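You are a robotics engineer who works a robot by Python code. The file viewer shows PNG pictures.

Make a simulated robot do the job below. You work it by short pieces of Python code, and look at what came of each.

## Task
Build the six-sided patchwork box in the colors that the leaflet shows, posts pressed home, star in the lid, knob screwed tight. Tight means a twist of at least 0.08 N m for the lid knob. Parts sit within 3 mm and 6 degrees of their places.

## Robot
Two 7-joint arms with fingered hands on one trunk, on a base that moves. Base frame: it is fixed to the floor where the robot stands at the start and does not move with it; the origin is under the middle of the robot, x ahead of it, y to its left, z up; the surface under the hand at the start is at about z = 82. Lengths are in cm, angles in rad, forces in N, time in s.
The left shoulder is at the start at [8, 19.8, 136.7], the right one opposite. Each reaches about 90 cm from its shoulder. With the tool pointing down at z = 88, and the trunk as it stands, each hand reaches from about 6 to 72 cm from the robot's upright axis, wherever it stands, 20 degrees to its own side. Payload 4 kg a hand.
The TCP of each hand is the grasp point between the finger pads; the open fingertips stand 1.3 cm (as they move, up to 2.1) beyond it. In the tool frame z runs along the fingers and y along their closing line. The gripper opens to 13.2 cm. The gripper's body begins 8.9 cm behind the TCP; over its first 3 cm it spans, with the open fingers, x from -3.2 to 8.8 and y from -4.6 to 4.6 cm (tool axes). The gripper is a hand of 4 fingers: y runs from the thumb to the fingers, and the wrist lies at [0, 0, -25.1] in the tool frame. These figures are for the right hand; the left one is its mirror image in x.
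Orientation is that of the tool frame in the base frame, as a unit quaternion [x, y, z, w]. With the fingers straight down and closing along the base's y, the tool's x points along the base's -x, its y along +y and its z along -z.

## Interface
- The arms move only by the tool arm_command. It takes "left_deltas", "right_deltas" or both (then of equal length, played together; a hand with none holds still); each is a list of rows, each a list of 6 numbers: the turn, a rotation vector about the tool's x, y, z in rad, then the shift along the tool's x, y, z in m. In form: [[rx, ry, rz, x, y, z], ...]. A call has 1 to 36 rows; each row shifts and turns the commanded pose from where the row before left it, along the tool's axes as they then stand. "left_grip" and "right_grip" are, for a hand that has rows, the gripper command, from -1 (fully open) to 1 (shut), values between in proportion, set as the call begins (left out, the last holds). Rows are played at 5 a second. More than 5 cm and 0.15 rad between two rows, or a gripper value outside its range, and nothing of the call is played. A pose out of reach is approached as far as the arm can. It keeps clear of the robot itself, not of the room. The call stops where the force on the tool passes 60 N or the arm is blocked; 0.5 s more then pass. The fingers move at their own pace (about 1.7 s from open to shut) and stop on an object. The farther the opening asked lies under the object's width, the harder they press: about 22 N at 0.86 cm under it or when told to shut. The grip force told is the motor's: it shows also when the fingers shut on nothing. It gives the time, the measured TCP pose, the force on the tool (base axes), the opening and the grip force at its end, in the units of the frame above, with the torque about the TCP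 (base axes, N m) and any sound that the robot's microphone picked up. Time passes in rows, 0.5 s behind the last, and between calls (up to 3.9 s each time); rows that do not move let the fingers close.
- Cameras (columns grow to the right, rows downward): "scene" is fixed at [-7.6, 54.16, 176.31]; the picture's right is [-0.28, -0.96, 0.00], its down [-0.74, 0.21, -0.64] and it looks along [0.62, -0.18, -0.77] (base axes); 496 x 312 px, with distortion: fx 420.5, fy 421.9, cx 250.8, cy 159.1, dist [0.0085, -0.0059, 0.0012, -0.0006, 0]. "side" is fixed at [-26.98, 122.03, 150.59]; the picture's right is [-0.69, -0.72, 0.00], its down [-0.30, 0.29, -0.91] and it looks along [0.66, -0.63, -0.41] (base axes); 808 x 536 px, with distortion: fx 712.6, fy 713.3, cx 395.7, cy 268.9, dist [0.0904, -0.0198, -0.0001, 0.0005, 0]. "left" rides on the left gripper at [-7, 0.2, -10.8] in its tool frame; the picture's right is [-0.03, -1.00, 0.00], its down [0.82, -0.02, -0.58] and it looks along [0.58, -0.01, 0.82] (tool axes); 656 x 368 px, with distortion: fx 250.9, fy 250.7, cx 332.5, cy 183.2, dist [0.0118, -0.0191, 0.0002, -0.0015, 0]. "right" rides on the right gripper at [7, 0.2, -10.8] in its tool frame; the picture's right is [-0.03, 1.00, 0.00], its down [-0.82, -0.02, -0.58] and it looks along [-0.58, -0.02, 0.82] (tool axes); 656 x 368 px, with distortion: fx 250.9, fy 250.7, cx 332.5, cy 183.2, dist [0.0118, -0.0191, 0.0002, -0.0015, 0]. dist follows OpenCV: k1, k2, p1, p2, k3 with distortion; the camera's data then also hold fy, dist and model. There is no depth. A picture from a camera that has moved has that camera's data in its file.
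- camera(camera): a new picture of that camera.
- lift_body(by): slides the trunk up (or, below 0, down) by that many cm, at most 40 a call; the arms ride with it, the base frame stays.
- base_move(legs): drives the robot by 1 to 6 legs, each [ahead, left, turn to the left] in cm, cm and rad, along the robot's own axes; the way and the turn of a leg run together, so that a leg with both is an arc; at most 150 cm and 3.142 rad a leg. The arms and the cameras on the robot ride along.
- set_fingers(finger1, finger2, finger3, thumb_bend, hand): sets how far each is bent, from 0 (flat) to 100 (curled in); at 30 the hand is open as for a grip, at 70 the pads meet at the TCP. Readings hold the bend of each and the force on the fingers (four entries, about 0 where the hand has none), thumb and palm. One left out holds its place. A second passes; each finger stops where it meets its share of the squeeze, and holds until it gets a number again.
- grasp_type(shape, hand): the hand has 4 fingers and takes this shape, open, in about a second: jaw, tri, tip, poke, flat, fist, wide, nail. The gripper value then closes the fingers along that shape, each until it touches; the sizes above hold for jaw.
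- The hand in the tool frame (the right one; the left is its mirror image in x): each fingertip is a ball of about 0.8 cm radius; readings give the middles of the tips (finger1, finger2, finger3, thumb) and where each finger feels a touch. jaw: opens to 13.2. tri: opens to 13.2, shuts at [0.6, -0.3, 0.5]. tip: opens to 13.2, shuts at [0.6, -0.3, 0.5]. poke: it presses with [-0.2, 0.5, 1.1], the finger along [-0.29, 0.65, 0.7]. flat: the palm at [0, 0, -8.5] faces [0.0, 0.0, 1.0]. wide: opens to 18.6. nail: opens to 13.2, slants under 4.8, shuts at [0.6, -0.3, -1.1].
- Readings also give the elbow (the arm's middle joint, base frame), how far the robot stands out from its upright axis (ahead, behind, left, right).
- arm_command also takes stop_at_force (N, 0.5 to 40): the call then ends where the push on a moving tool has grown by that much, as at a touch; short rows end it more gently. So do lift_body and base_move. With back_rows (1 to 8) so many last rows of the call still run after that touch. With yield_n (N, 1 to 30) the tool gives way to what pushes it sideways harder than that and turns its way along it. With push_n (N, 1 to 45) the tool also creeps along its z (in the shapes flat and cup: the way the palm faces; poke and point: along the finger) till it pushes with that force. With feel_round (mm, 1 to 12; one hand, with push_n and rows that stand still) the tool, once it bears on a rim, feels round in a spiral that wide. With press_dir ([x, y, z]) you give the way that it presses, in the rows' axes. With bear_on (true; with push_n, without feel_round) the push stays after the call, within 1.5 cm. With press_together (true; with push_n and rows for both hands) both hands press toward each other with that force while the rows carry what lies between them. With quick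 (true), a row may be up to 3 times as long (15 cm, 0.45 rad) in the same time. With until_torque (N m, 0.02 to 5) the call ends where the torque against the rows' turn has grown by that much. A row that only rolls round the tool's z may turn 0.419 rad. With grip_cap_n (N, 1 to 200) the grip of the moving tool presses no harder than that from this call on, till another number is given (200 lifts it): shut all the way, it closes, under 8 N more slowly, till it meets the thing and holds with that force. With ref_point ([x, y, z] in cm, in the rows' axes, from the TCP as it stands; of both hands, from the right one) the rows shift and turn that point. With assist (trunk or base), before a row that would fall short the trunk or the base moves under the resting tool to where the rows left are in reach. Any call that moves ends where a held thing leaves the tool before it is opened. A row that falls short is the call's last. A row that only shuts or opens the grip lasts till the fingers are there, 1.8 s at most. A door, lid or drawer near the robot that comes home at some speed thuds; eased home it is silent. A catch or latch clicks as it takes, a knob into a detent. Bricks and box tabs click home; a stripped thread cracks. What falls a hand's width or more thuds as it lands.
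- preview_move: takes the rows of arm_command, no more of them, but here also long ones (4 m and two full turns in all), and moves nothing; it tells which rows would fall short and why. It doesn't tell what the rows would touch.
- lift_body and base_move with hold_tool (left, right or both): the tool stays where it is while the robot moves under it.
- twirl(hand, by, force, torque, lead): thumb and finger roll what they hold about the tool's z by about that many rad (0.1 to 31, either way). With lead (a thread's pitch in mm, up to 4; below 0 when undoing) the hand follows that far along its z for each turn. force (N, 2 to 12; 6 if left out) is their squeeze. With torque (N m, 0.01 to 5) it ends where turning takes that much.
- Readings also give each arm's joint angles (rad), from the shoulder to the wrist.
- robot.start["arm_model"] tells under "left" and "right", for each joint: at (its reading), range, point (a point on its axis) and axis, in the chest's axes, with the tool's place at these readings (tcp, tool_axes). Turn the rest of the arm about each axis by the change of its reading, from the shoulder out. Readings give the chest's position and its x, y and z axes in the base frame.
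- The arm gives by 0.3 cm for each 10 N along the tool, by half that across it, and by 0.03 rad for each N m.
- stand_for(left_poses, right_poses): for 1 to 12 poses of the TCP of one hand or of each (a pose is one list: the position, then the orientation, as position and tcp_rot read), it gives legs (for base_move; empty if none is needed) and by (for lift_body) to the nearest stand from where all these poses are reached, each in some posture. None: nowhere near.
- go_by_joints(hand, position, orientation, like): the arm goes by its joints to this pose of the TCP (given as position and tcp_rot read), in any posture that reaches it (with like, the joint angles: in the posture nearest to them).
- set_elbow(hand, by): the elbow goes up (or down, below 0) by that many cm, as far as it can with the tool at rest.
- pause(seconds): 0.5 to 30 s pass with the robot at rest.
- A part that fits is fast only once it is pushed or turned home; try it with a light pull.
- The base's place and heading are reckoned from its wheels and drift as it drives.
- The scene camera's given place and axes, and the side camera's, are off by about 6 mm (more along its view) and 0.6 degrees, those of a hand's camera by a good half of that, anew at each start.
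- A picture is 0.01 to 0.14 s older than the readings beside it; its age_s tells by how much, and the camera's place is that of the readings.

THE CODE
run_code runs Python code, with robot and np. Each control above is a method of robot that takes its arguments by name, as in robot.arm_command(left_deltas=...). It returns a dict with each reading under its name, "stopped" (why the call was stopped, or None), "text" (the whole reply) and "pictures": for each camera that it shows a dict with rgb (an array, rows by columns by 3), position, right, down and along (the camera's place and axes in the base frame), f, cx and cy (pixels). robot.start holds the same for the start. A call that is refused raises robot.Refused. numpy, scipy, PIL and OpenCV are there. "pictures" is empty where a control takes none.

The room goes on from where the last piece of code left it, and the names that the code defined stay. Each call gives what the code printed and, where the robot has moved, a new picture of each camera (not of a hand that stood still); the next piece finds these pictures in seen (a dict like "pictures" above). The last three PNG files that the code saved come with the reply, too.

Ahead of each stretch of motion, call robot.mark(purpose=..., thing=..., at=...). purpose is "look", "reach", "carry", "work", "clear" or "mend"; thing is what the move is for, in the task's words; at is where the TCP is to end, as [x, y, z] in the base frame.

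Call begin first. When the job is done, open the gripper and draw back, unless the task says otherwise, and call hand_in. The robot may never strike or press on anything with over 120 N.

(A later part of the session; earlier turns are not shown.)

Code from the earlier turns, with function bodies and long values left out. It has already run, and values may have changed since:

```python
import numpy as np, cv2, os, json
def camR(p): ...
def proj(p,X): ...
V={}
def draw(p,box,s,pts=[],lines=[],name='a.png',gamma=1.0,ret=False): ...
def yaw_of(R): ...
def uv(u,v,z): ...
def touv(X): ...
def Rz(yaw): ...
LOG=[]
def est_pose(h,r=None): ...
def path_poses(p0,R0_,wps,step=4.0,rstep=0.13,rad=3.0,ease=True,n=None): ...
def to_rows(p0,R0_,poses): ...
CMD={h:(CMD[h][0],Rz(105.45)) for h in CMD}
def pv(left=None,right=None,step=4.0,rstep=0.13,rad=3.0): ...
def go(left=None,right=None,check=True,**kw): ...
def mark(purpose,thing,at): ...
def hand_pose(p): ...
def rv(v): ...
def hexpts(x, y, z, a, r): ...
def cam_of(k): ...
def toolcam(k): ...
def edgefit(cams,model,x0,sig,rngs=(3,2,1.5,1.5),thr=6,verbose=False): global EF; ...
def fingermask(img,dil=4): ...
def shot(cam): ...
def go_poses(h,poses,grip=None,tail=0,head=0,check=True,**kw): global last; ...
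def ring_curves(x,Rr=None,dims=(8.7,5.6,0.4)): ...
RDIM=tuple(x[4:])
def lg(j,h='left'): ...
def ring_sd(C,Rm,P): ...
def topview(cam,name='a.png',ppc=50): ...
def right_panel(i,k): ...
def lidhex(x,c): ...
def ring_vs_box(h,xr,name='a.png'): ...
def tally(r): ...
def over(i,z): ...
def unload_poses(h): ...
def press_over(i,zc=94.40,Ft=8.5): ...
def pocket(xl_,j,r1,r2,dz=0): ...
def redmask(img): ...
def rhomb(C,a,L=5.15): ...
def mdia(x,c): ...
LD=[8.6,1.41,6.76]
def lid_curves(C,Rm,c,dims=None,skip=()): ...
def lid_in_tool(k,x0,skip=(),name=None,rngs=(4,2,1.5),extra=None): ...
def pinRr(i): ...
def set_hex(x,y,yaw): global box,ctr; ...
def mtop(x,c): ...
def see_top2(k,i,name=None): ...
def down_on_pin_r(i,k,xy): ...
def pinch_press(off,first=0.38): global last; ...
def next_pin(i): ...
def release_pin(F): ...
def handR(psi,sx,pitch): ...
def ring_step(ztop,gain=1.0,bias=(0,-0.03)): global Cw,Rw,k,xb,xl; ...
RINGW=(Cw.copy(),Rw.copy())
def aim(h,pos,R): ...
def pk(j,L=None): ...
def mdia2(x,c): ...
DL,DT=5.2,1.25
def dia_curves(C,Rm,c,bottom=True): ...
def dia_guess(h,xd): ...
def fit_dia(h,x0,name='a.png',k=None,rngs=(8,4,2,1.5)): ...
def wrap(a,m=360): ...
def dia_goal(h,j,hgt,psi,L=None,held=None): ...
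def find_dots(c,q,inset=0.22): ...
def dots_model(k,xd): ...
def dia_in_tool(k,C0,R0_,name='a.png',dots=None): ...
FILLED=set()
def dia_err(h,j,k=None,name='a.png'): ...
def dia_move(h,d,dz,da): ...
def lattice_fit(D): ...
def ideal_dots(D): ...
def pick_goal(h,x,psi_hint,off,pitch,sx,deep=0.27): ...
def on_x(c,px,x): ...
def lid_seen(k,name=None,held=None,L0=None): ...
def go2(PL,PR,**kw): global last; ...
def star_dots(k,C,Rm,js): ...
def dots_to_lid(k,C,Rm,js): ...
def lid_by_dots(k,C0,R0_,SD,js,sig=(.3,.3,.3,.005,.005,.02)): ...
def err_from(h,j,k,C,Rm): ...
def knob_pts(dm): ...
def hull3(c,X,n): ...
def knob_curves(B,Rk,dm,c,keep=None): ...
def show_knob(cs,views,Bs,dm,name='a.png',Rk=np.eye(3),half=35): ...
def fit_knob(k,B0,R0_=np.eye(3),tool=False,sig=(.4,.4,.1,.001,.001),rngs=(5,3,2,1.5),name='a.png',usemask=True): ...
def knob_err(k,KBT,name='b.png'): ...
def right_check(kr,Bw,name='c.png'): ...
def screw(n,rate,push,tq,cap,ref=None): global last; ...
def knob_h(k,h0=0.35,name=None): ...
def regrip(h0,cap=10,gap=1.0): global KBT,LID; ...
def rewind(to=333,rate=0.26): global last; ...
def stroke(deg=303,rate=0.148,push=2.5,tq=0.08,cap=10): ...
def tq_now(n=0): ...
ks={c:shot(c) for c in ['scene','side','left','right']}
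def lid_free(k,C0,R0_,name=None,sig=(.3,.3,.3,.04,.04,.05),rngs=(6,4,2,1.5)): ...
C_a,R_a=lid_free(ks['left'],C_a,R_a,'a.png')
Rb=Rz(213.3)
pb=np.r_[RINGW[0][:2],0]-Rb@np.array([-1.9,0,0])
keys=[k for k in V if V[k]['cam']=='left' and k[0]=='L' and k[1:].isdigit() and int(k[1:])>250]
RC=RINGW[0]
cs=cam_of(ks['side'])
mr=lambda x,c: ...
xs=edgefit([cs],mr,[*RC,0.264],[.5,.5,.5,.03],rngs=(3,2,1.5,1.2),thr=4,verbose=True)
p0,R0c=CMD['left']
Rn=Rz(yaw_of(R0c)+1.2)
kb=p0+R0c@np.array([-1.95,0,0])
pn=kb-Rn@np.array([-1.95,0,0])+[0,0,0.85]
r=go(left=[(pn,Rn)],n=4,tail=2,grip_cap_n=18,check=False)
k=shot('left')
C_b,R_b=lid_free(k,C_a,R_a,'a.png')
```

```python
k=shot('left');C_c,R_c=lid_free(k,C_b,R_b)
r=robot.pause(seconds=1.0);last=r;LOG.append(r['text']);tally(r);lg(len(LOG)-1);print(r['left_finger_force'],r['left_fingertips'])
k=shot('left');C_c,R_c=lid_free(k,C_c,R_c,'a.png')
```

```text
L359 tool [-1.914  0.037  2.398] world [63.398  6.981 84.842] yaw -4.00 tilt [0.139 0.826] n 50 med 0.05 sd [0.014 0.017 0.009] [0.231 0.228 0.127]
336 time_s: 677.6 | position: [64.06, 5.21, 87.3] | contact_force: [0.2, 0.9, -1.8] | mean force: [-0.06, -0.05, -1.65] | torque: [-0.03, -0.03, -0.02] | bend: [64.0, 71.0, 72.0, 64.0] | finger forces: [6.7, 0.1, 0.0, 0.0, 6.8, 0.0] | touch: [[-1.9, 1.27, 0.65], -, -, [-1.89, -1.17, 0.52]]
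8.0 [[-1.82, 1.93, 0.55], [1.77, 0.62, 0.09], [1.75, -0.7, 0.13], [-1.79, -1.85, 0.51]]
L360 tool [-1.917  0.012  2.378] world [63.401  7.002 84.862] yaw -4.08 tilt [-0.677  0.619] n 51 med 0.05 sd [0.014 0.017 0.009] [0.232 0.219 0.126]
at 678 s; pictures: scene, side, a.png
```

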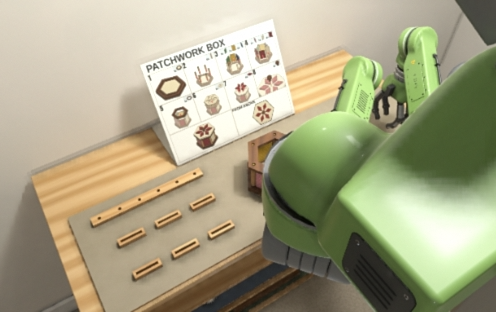

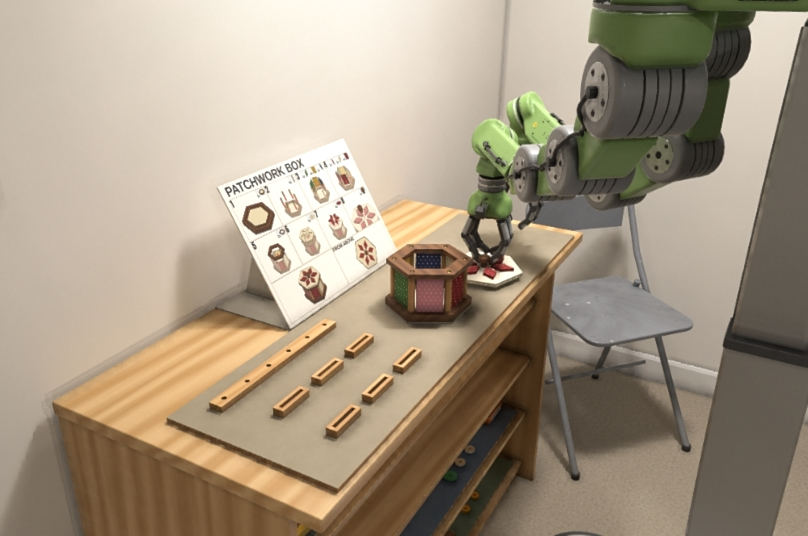

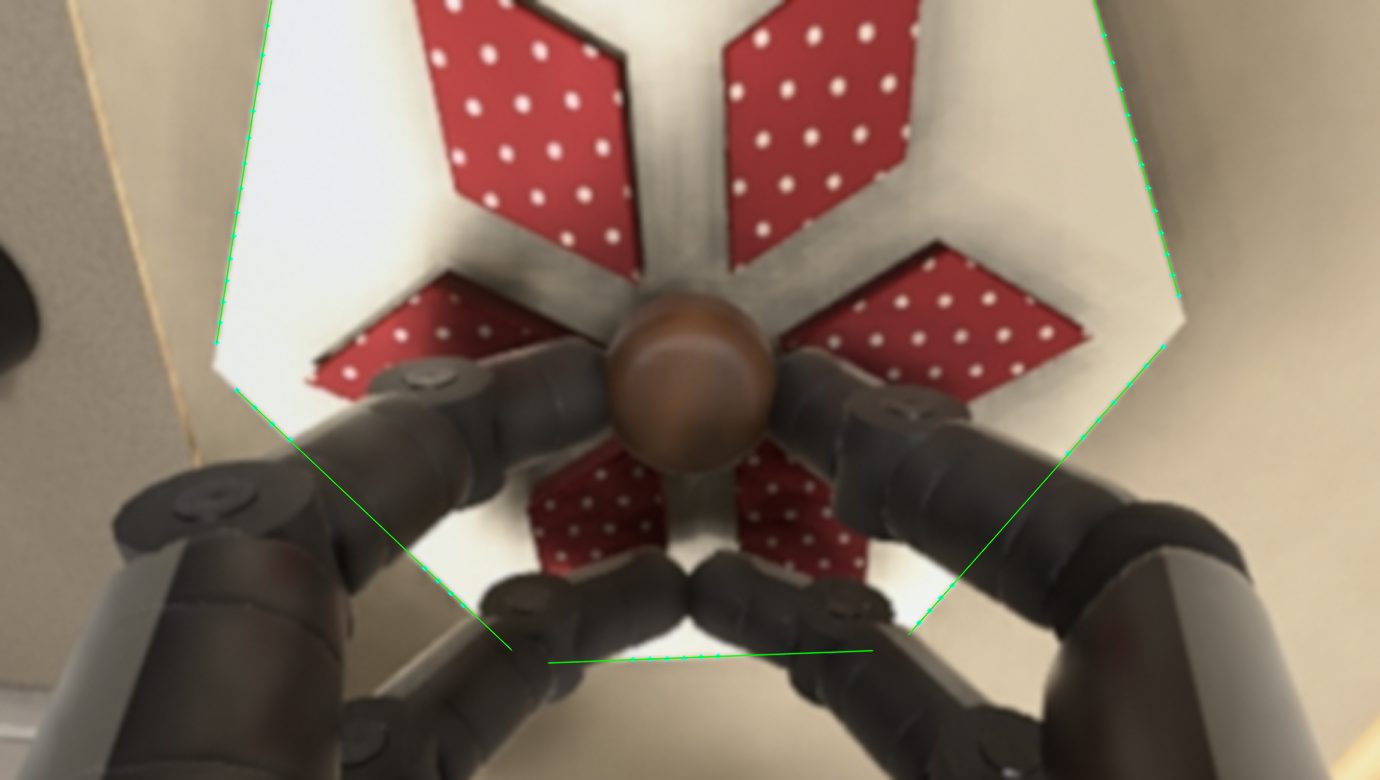

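```python
e=est_pose('left');W=e[1]@R_c;ly=np.degrees(np.arctan2(W[1,0],W[0,0]));psi=yaw_of(e[1])+(15.1-ly);print(e[0],psi,ly)
Rb=Rz(psi)
pb=np.r_[RINGW[0][:2],0]-Rb@np.r_[C_c[:2],0];pb[2]=93.64+0.75+1.625+C_c[2]
off=CMD['left'][0]-e[0];print('off',off,'target',pb)
kb=CMD['left'][0]+CMD['left'][1]@np.r_[C_c[:2],0]
R1=Rz(yaw_of(CMD['left'][1])+7)
w1=(np.r_[(kb-R1@np.r_[C_c[:2],0])[:2],pb[2]+off[2]+0.7],R1)
offc=np.array([0,0,off[2]])
w3=(pb+offc,Rz(psi+yaw_of(CMD['left'][1])-yaw_of(e[1])))
w2=(w3[0]+(w1[0]-w3[0])*[0.15,0.15,1],Rz(yaw_of(w3[1])-1))
PP=path_poses(*CMD['left'],[w1,w2,w3],1.0,0.2,2.0,False,600)
t=np.linspace(0,1,27)[1:];s=0.3*t+0.7*(t*t*(3-2*t))
CP=[PP[min(599,int(round(x*600))-1)] for x in s]
for p,R_ in CP:print(np.round(touv(p),2),'%.1f'%yaw_of(R_))
print(robot.preview_move(left_deltas=to_rows(*CMD['left'],CP))['text'])
```

```text
[64.098  5.219 87.242] 220.70749658824218 -4.0842824832993765
off [-0.017 -0.035  0.466] target [62.724 25.534 98.393]
[ -3.46 -21.86  88.19] 202.2
[ -3.45 -21.86  88.84] 202.6
[ -3.43 -21.86  89.64] 203.0
[ -3.41 -21.86  90.61] 203.6
[ -3.39 -21.85  91.74] 204.3
[ -3.37 -21.85  92.97] 205.0
[ -3.34 -21.84  94.32] 205.8
[ -3.31 -21.84  95.77] 206.7
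[ -3.28 -21.83  97.27] 207.6
[ -3.21 -21.61  98.66] 208.5
[ -3.03 -20.77  99.42] 209.5
[ -2.73 -19.27  99.56] 210.6
[ -2.41 -17.64  99.56] 211.7
[ -2.09 -16.    99.56] 212.8
[ -1.77 -14.37  99.56] 213.8
[ -1.45 -12.79  99.56] 214.9
[ -1.14 -11.21  99.56] 215.9
[-0.85 -9.73 99.56] 216.9
[-0.57 -8.31 99.56] 217.8
[-0.31 -6.99 99.56] 218.7
[-0.05 -5.69 99.53] 219.5
[ 0.17 -4.58 99.42] 220.2
[ 0.34 -3.71 99.28] 220.5
[ 0.48 -2.98 99.11] 220.7
[ 0.61 -2.36 98.97] 220.9
[ 0.7  -1.9  98.86] 221.1
every row is in reach
left fingertips at the last pose, as now bent (base frame): [[60.1, 25.7, 98.0], [63.4, 23.8, 98.4], [64.4, 24.7, 98.4], [62.9, 28.1, 98.0]]
at 678 s; pictures: scene, side
```

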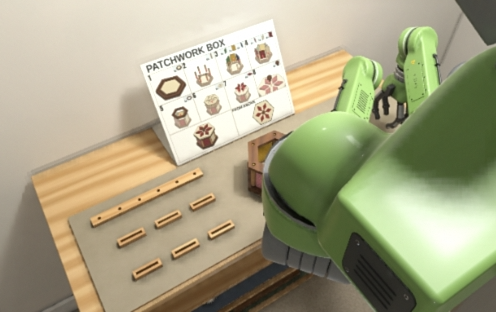

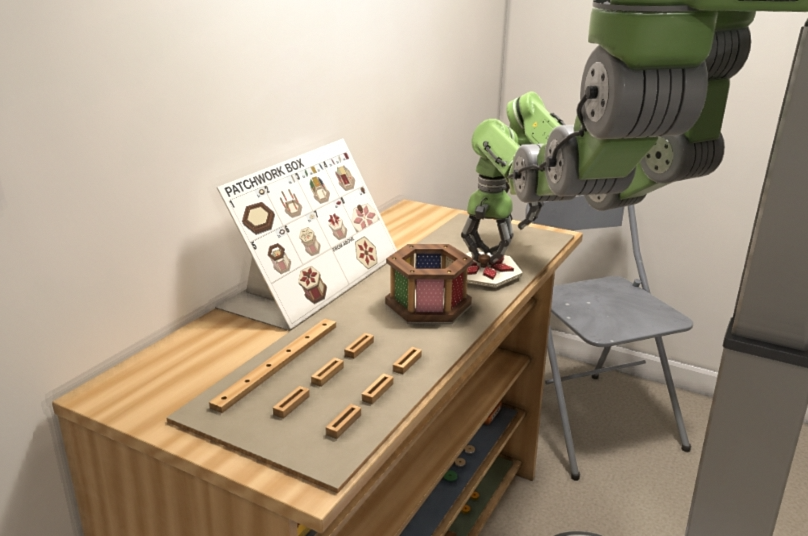

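```python
r=robot.pause(seconds=2.0);last=r;LOG.append(r['text']);tally(r);print(r['left_finger forces'],r['left_mean force'])
k=shot('left');C_d,R_d=lid_free(k,C_c,R_c)
if abs(C_d[2]-C_c[2])<0.04 and abs(C_d[0]-C_c[0])<0.06 and min(r['left_finger forces'][0],r['left_finger forces'][4])>5.5:
    mark('carry','lid',pb)
    r=go_poses('left',CP,tail=3,grip_cap_n=18);tally(r);lg(len(LOG)-1)
    k=shot('left');C_e,R_e=lid_free(k,C_d,R_d,'a.png');KH=k
    KS=shot('side');draw(cam_of(KS),(350,170,520,330),6,name='b.png')
    print('ring',RINGW[0])
```

```text
[6.8, 0.0, 0.0, 0.1, 6.7, 0.0] [-0.03, 0.14, -1.55]
L361 tool [-1.917  0.012  2.378] world [63.4    7.003 84.857] yaw -4.09 tilt [-0.683  0.617] n 50 med 0.05 sd [0.015 0.017 0.009] [0.233 0.225 0.126]
STOPPED stopped in row 6 (left hand): the held thing left the tool; the commanded pose is now the measured one
338 time_s: 681.2 | position: [64.15, 5.06, 90.08] | contact_force: [-1.3, -0.1, 1.1] | torque: [-0.02, -0.02, 0.01] | bend: [72.0, 72.0, 72.0, 68.0] | finger forces: [0.1, 0.1, 0.0, 0.1, 0.0, 0.0] | stopped in row 6 (left hand): the held thing left the tool; the commanded pose is now the measured one
L362 tool [-2.054 -0.232  2.612] world [63.611  7.049 87.521] yaw -0.13 tilt [ 5.384 -3.053] n 21 med 0.25 sd [0.07  0.039 0.031] [0.614 1.683 0.509]
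ring [61.465 26.98  93.644]
at 681 s; pictures: scene, left, side, a.png, b.png
```

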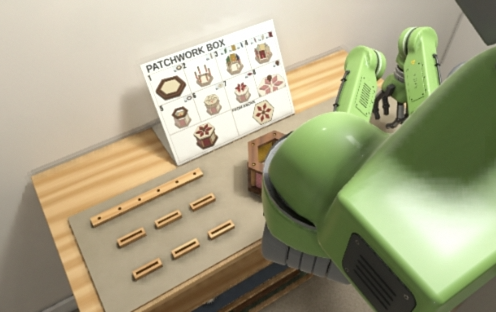

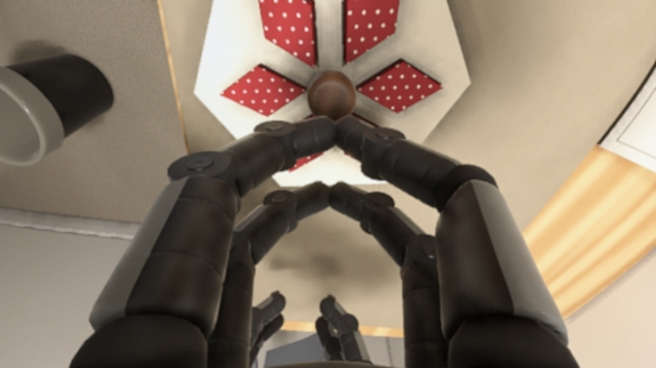

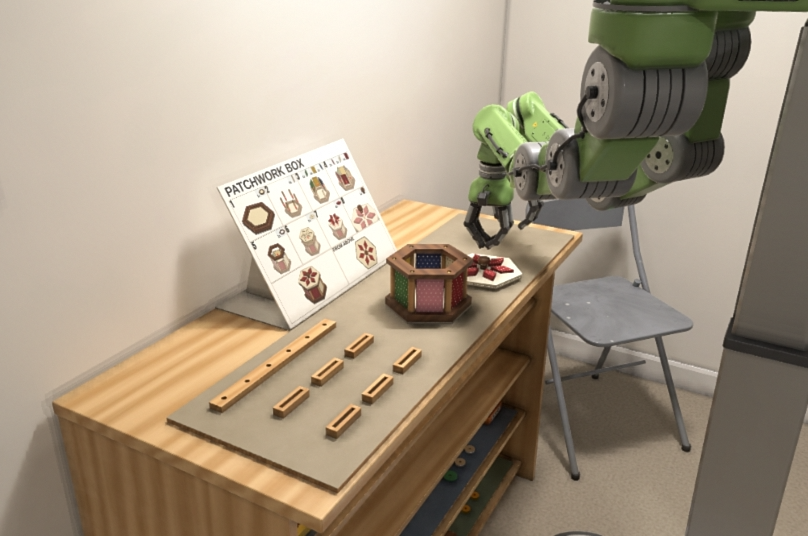

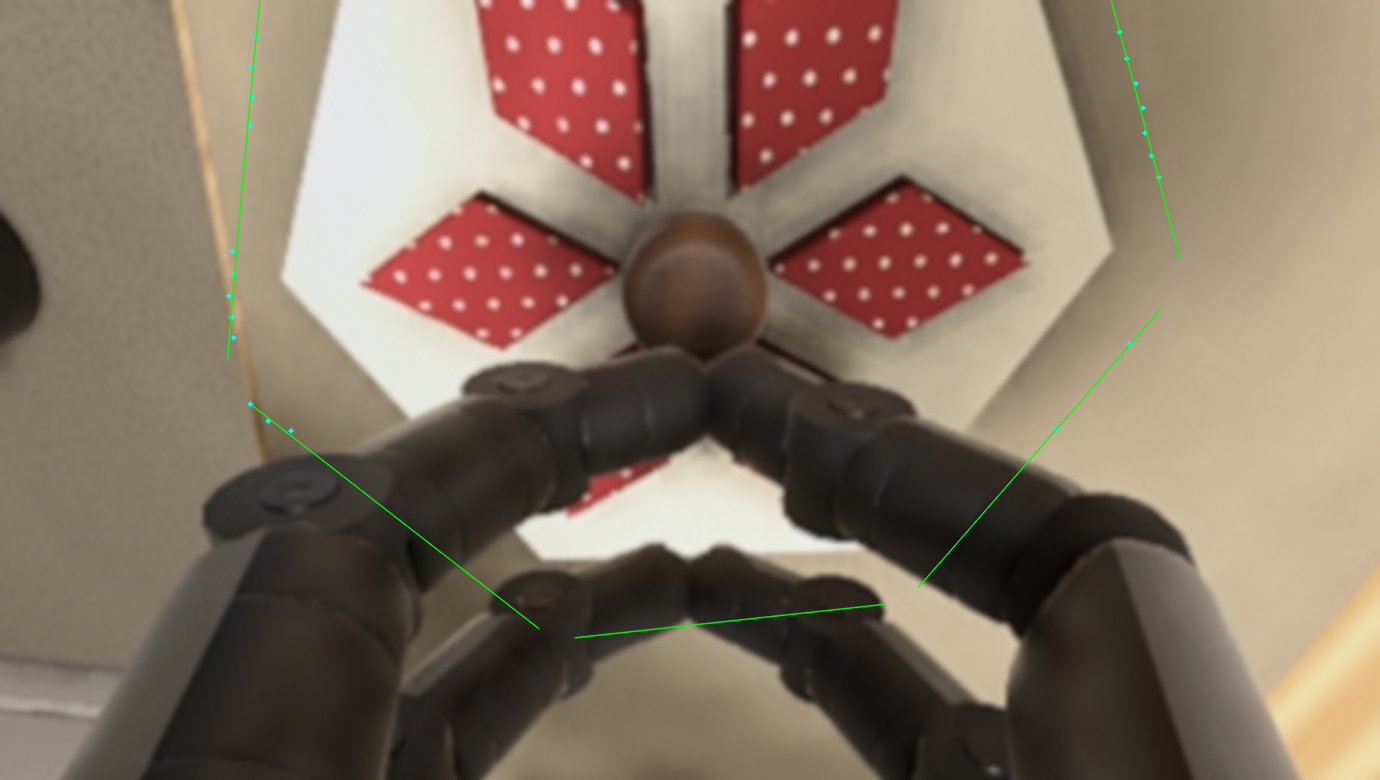

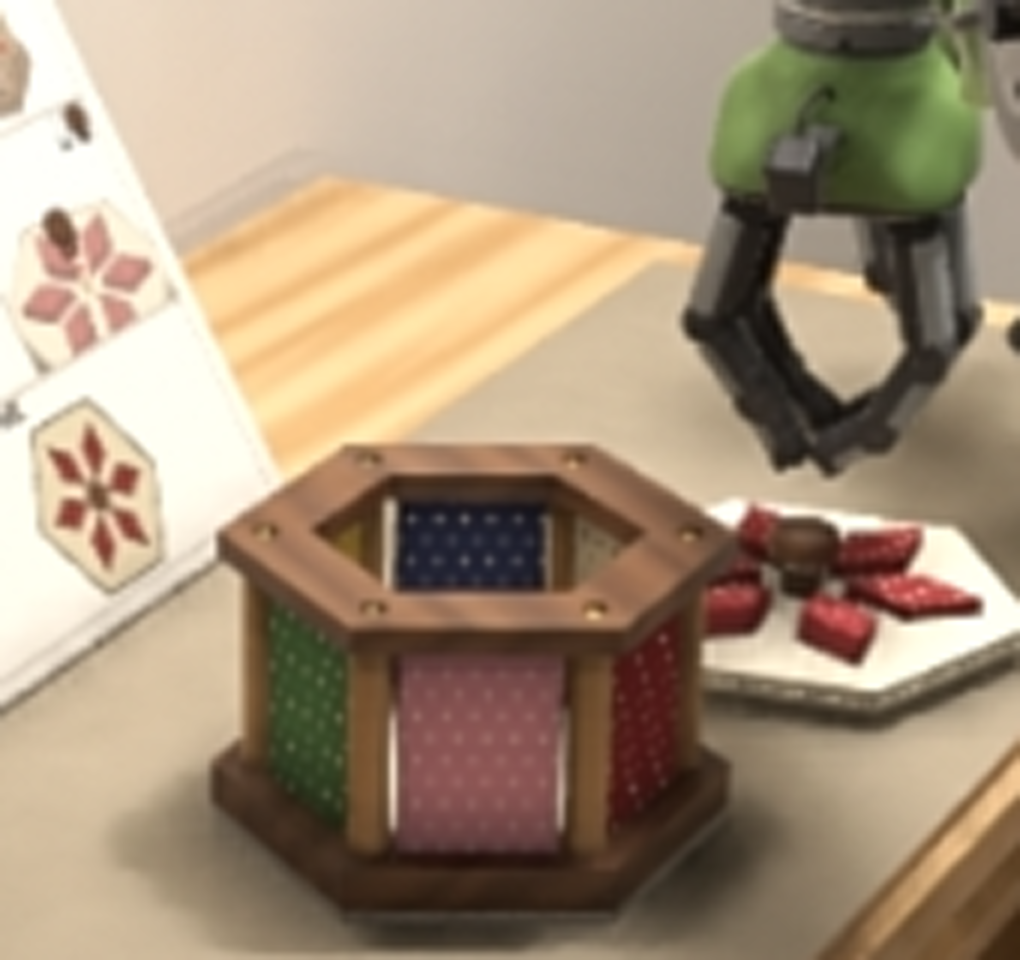

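```python
print(LOG[-1])
k=shot('left');kr=shot('right');ksd=shot('side')
Cn,Rn_,Lw=lid_seen(k,'a.png',None,np.array([63.45,7.0,84.625,np.radians(-3.5)]))
draw(cam_of(kr),(230,190,450,330),6,name='b.png');draw(cam_of(ksd),(450,235,535,305),12,name='c.png')
```

```text
time_s: 681.2
left_position: [64.15, 5.06, 90.08]
left_tcp_rot: [0.835, -0.551, 0.005, -0.002]
left_contact_force: [-1.3, -0.1, 1.1]
left_torque: [-0.02, -0.02, 0.01]
left_finger_gap: 0.79
left_finger_force: 15.8
left_shape: tip
left_bend: [72.0, 72.0, 72.0, 68.0]
left_finger forces: [0.1, 0.1, 0.0, 0.1, 0.0, 0.0]
left_fingertips: [[-1.84, 0.39, 0.18], [1.79, 0.61, 0.27], [1.75, -0.58, 0.31], [-1.85, -0.8, 0.32]]
left_joint angles: [-0.895, 0.754, 0.255, 0.681, 2.438, 2.07, 0.33]
left_elbow: [38.54, 23.52, 115.86]
right_position: [68.19, -10.46, 89.79]
right_tcp_rot: [0.799, -0.601, -0.025, -0.02]
right_contact_force: [-0.1, -0.2, 0.3]
right_torque: [0.01, -0.01, 0.0]
right_finger_gap: 2.97
right_finger_force: 0.0
right_shape: wide
right_bend: [61.0, 62.0, 62.0, 61.0]
right_finger forces: [0.1, 0.1, 0.0, 0.1, 0.0, 0.2]
right_fingertips: [[1.81, 2.17, 0.51], [-1.81, 2.29, 0.52], [-1.82, -2.12, 0.44], [1.74, -2.19, 0.48]]
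right_joint angles: [0.578, -0.012, 0.768, 1.197, 2.122, 2.62, -1.646]
right_elbow: [40.41, -2.93, 106.83]
left joints allow a turn about the tool's z of: [3.491, -2.618]
trunk travel left (down, up): [-74.5, 9.5]
robot x, y, heading: [13.81, 18.2, 0.27]
stands out: [51.2, 27.5, 29.1, 52.4]
chest position: [14.06, 18.08, 133.53]
chest axes: [[0.9639, 0.2663, -0.0024], [-0.2663, 0.9639, 0.0022], [0.0028, -0.0014, 1.0]]
stopped in row 6 (left hand): the held thing left the tool; the commanded pose is now the measured one
lid [63.272  7.332 84.586] yaw -3.25 tilt [0.224 0.12 ] n 51 med 0.05 sd [0.014 0.022 0.011]
at 681 s; pictures: a.png, b.png, c.png
```

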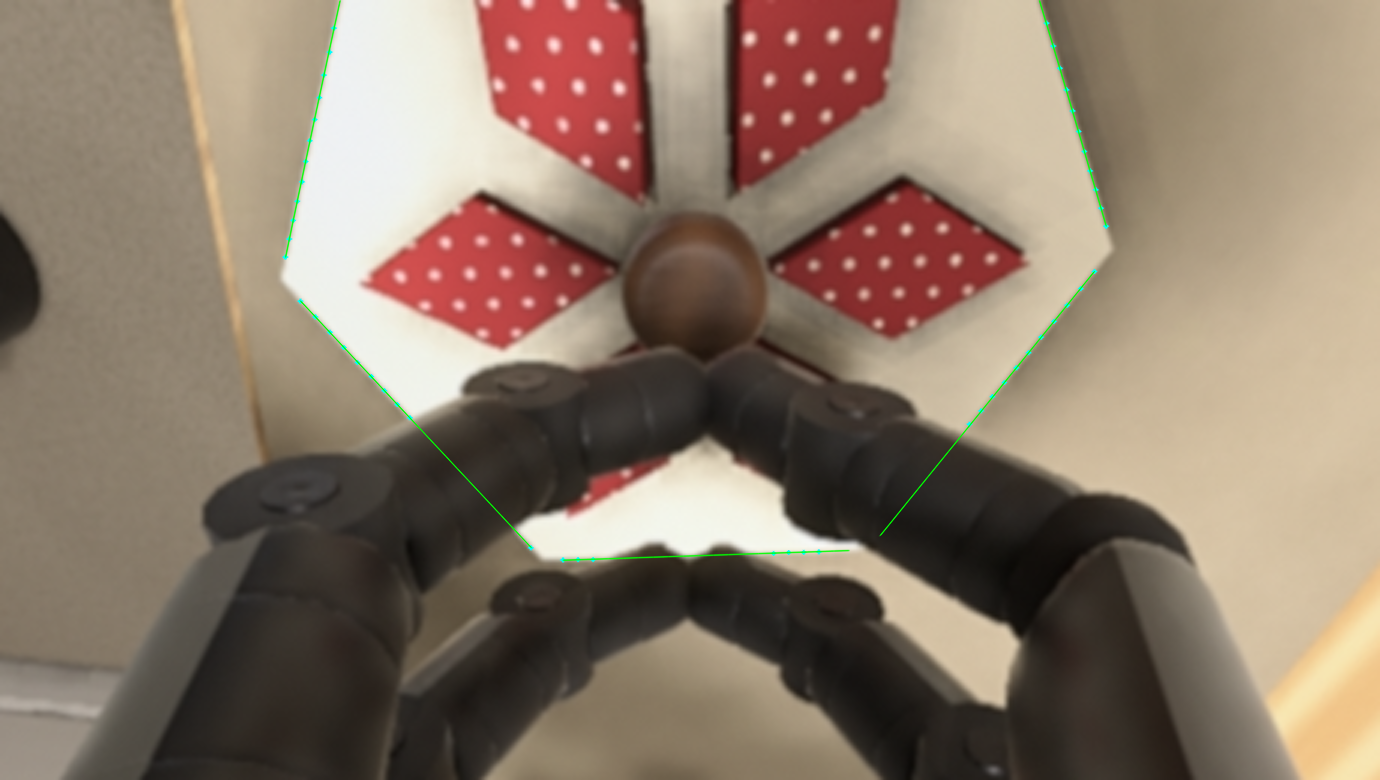

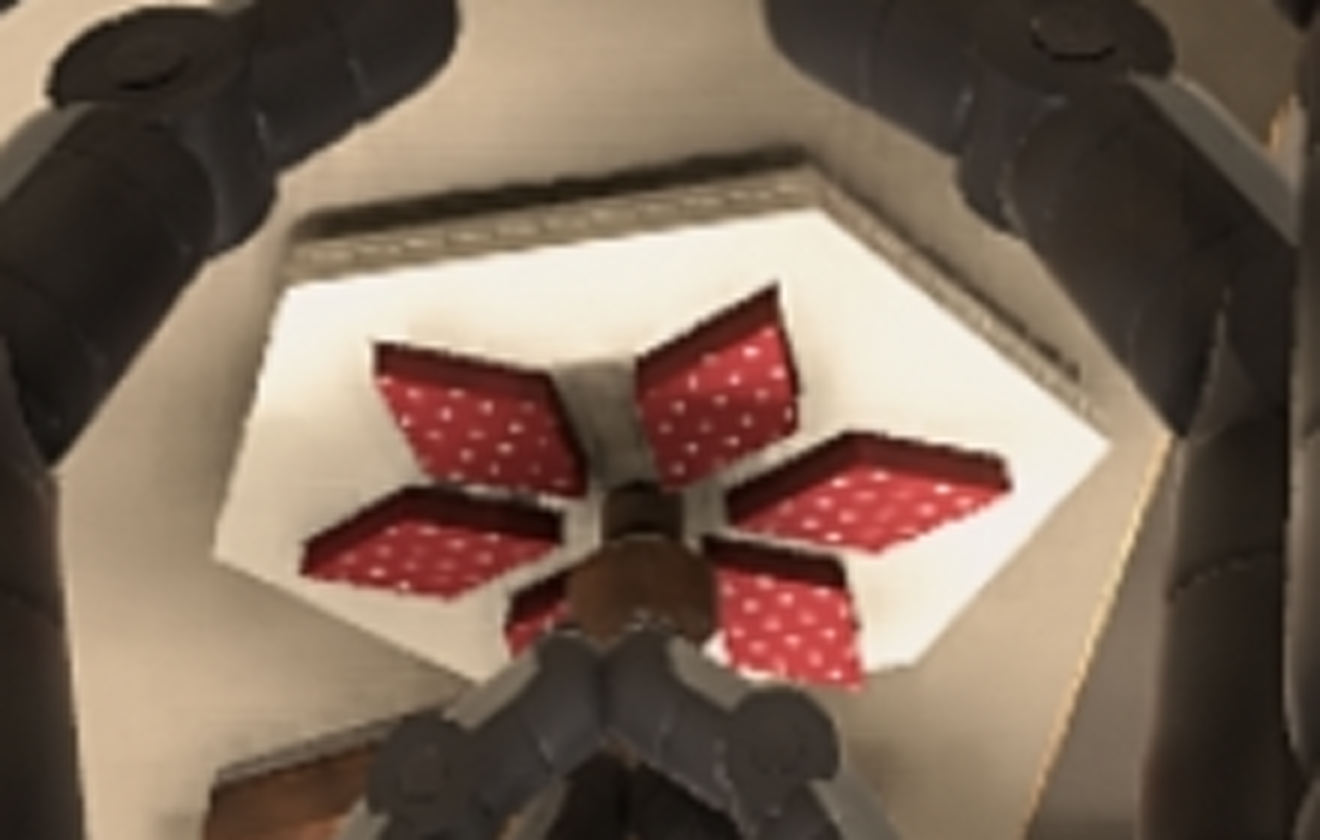

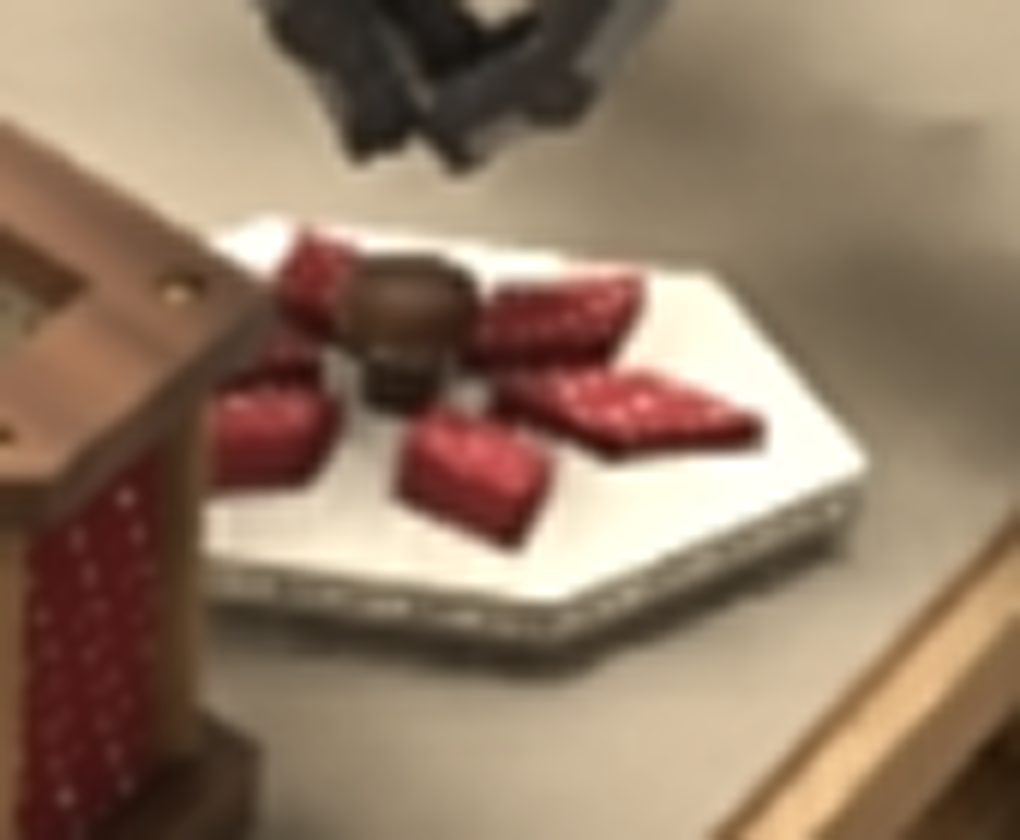

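```python
r=robot.pause(seconds=1.0);last=r;LOG.append(r['text']);tally(r);lg(len(LOG)-1)
k=shot('left');kr=shot('right');ksd=shot('side')
Cn,Rn_,Lw=lid_seen(k,'a.png',None,Lw)
draw(cam_of(kr),(230,190,450,330),6,name='b.png');draw(cam_of(ksd),(450,235,535,305),12,name='c.png')
```

```text
339 time_s: 682.2 | position: [64.11, 5.09, 90.06] | contact_force: [-0.5, 0.3, 0.3] | mean force: [0.14, 0.09, 0.17] | torque: [0.03, 0.0, 0.03] | bend: [67.0, 67.0, 67.0, 66.0] | finger forces: [0.0, 0.0, 0.0, 0.0, 0.1, 0.0]
lid [63.276  7.329 84.593] yaw -3.22 tilt [0.229 0.11 ] n 50 med 0.07 sd [0.014 0.022 0.012]
at 682 s; pictures: scene, side, a.png, b.png, c.png
```

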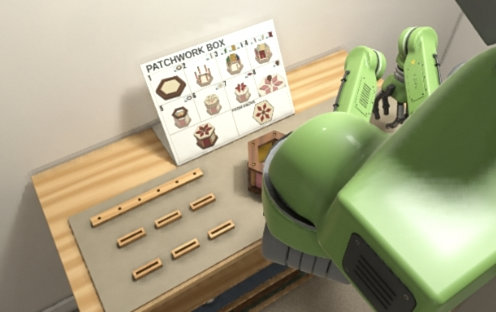

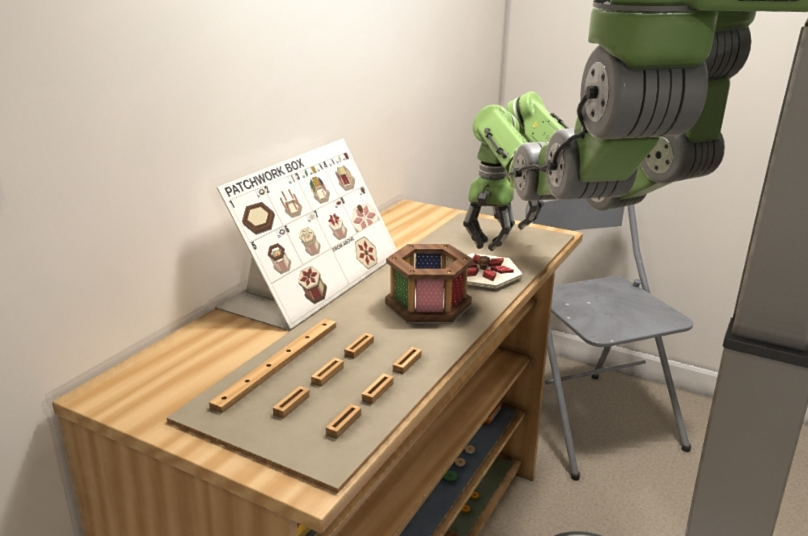

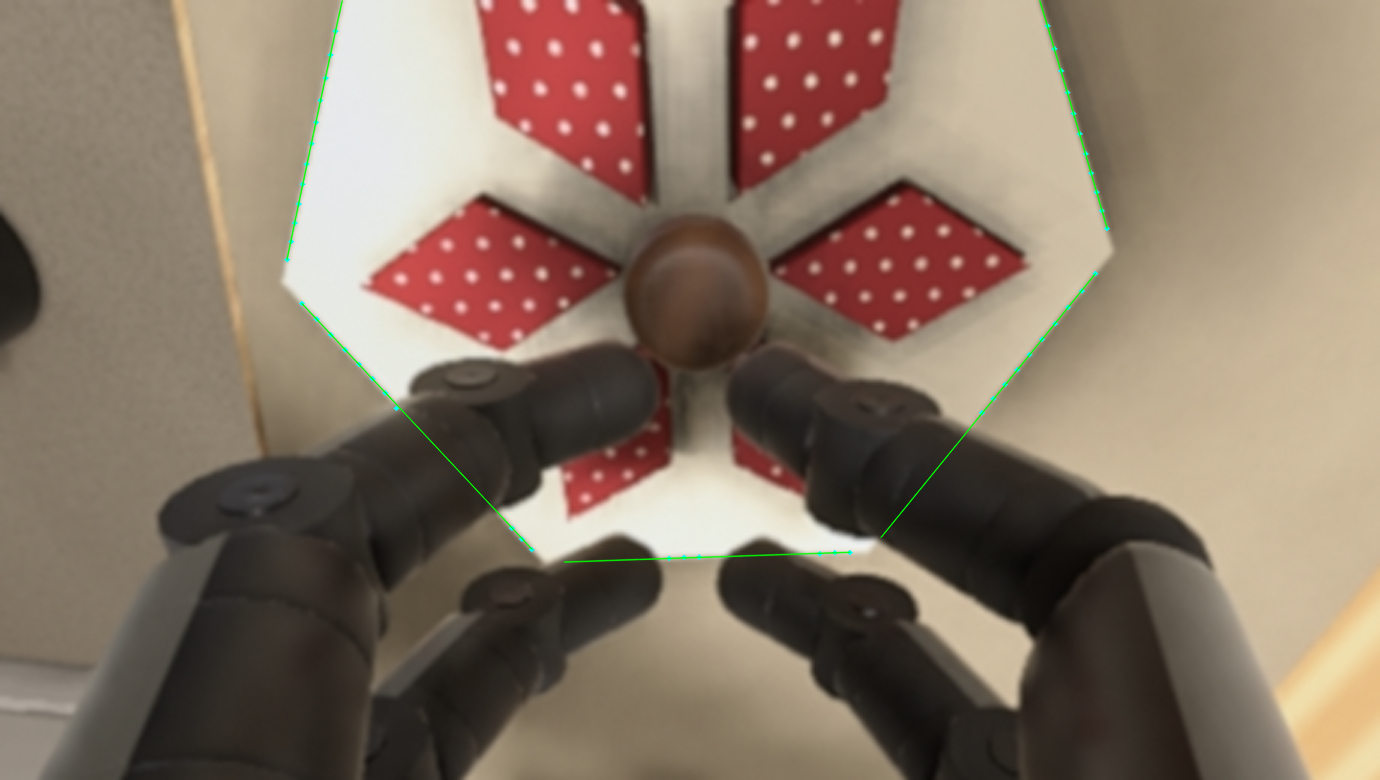

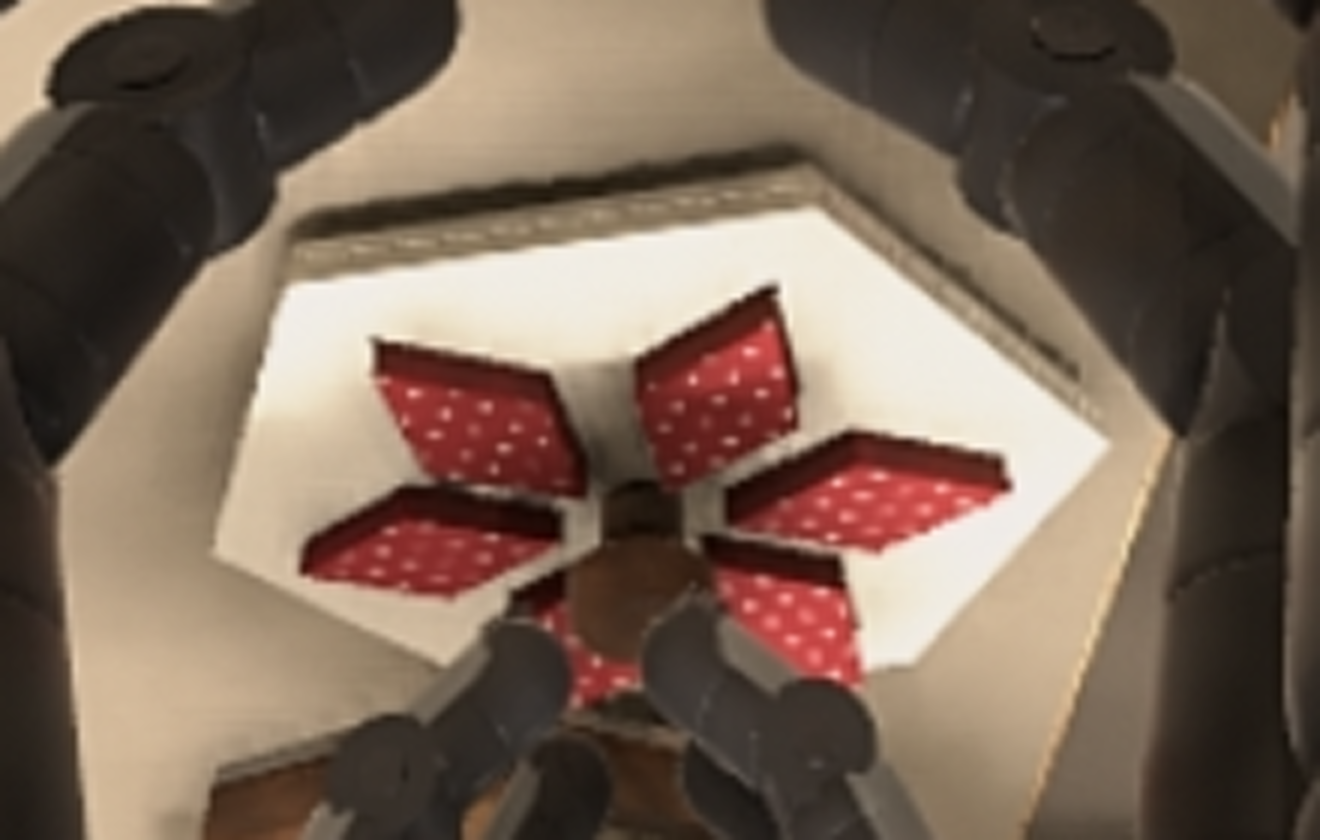

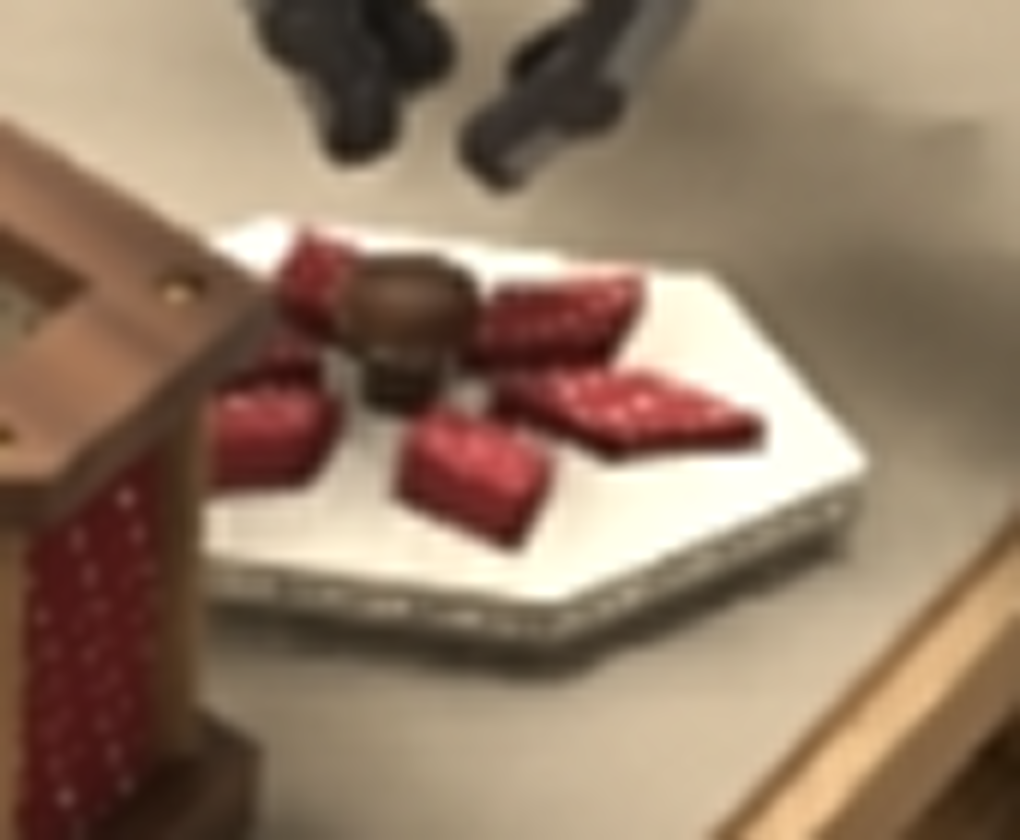

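```python
LID=Lw.copy();KA=(k,kr,ksd)
def dia_q(L,j,h=0.6):
    pc=pocket([0,0,0,0],j,LD[1],LD[2]).mean(0);return L[:3]+rhomb(pc+[0,0,h],np.radians(-30-60*j),DL)@rv([0,0,L[3]]).T
def lid_in(k,L0,sig=(.4,.4,.001,.05)):
    c=cam_of(k)
    c['mask']=cv2.dilate(redmask(c['rgb']).astype(np.uint8),np.ones((5,5),np.uint8))
    if V[k]['cam'] in('left','right'):c['mask']=c['mask']|fingermask(c['rgb'])
    m=lambda x,c:lid_curves(x[:3],rv([0,0,x[3]]),c,skip=tuple(range(6)))
    x=edgefit([c],m,L0,sig,rngs=(3,2,1.5),thr=5);print(k,x[:3],np.degrees(x[3]),EF['n'],EF['med']);return x,c
cl=lambda q:np.vstack([q,q[:1]])
for kk,box,s,nm in[(k,(190,0,480,190),5,'a.png'),(kr,(255,200,425,320),8,'b.png'),(ksd,(455,240,530,300),18,'c.png')]:
    x,c=lid_in(kk,LID)
    draw(c,box,s,[],[proj(c,cl(dia_q(x,j))) for j in range(6)]+[proj(c,cl(hexpts(*x[:3],x[3],8.6)))],name=nm,gamma=0.8)
    print([ (j,np.round(proj(c,dia_q(x,j).mean(0)[None])[0])) for j in range(6)])
```

```text
L367 [63.261  7.323 84.593] -3.1332432688555794 50 0.0954152692763324
[(0, array([363., 143.])), (1, array([304., 145.])), (2, array([263.,  94.])), (3, array([289.,  23.])), (4, array([368.,  19.])), (5, array([400.,  89.]))]
R368 [63.126  7.277 84.593] -3.1464611558336224 96 0.13293275704035792
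[(0, array([310., 262.])), (1, array([349., 257.])), (2, array([374., 273.])), (3, array([360., 291.])), (4, array([326., 295.])), (5, array([301., 282.]))]
side369 [63.123  7.31  84.593] -2.72121445076047 106 0.248308996685894
[(0, array([478., 258.])), (1, array([496., 261.])), (2, array([502., 268.])), (3, array([489., 273.])), (4, array([471., 271.])), (5, array([465., 263.]))]
at 682 s; pictures: a.png, b.png, c.png
```

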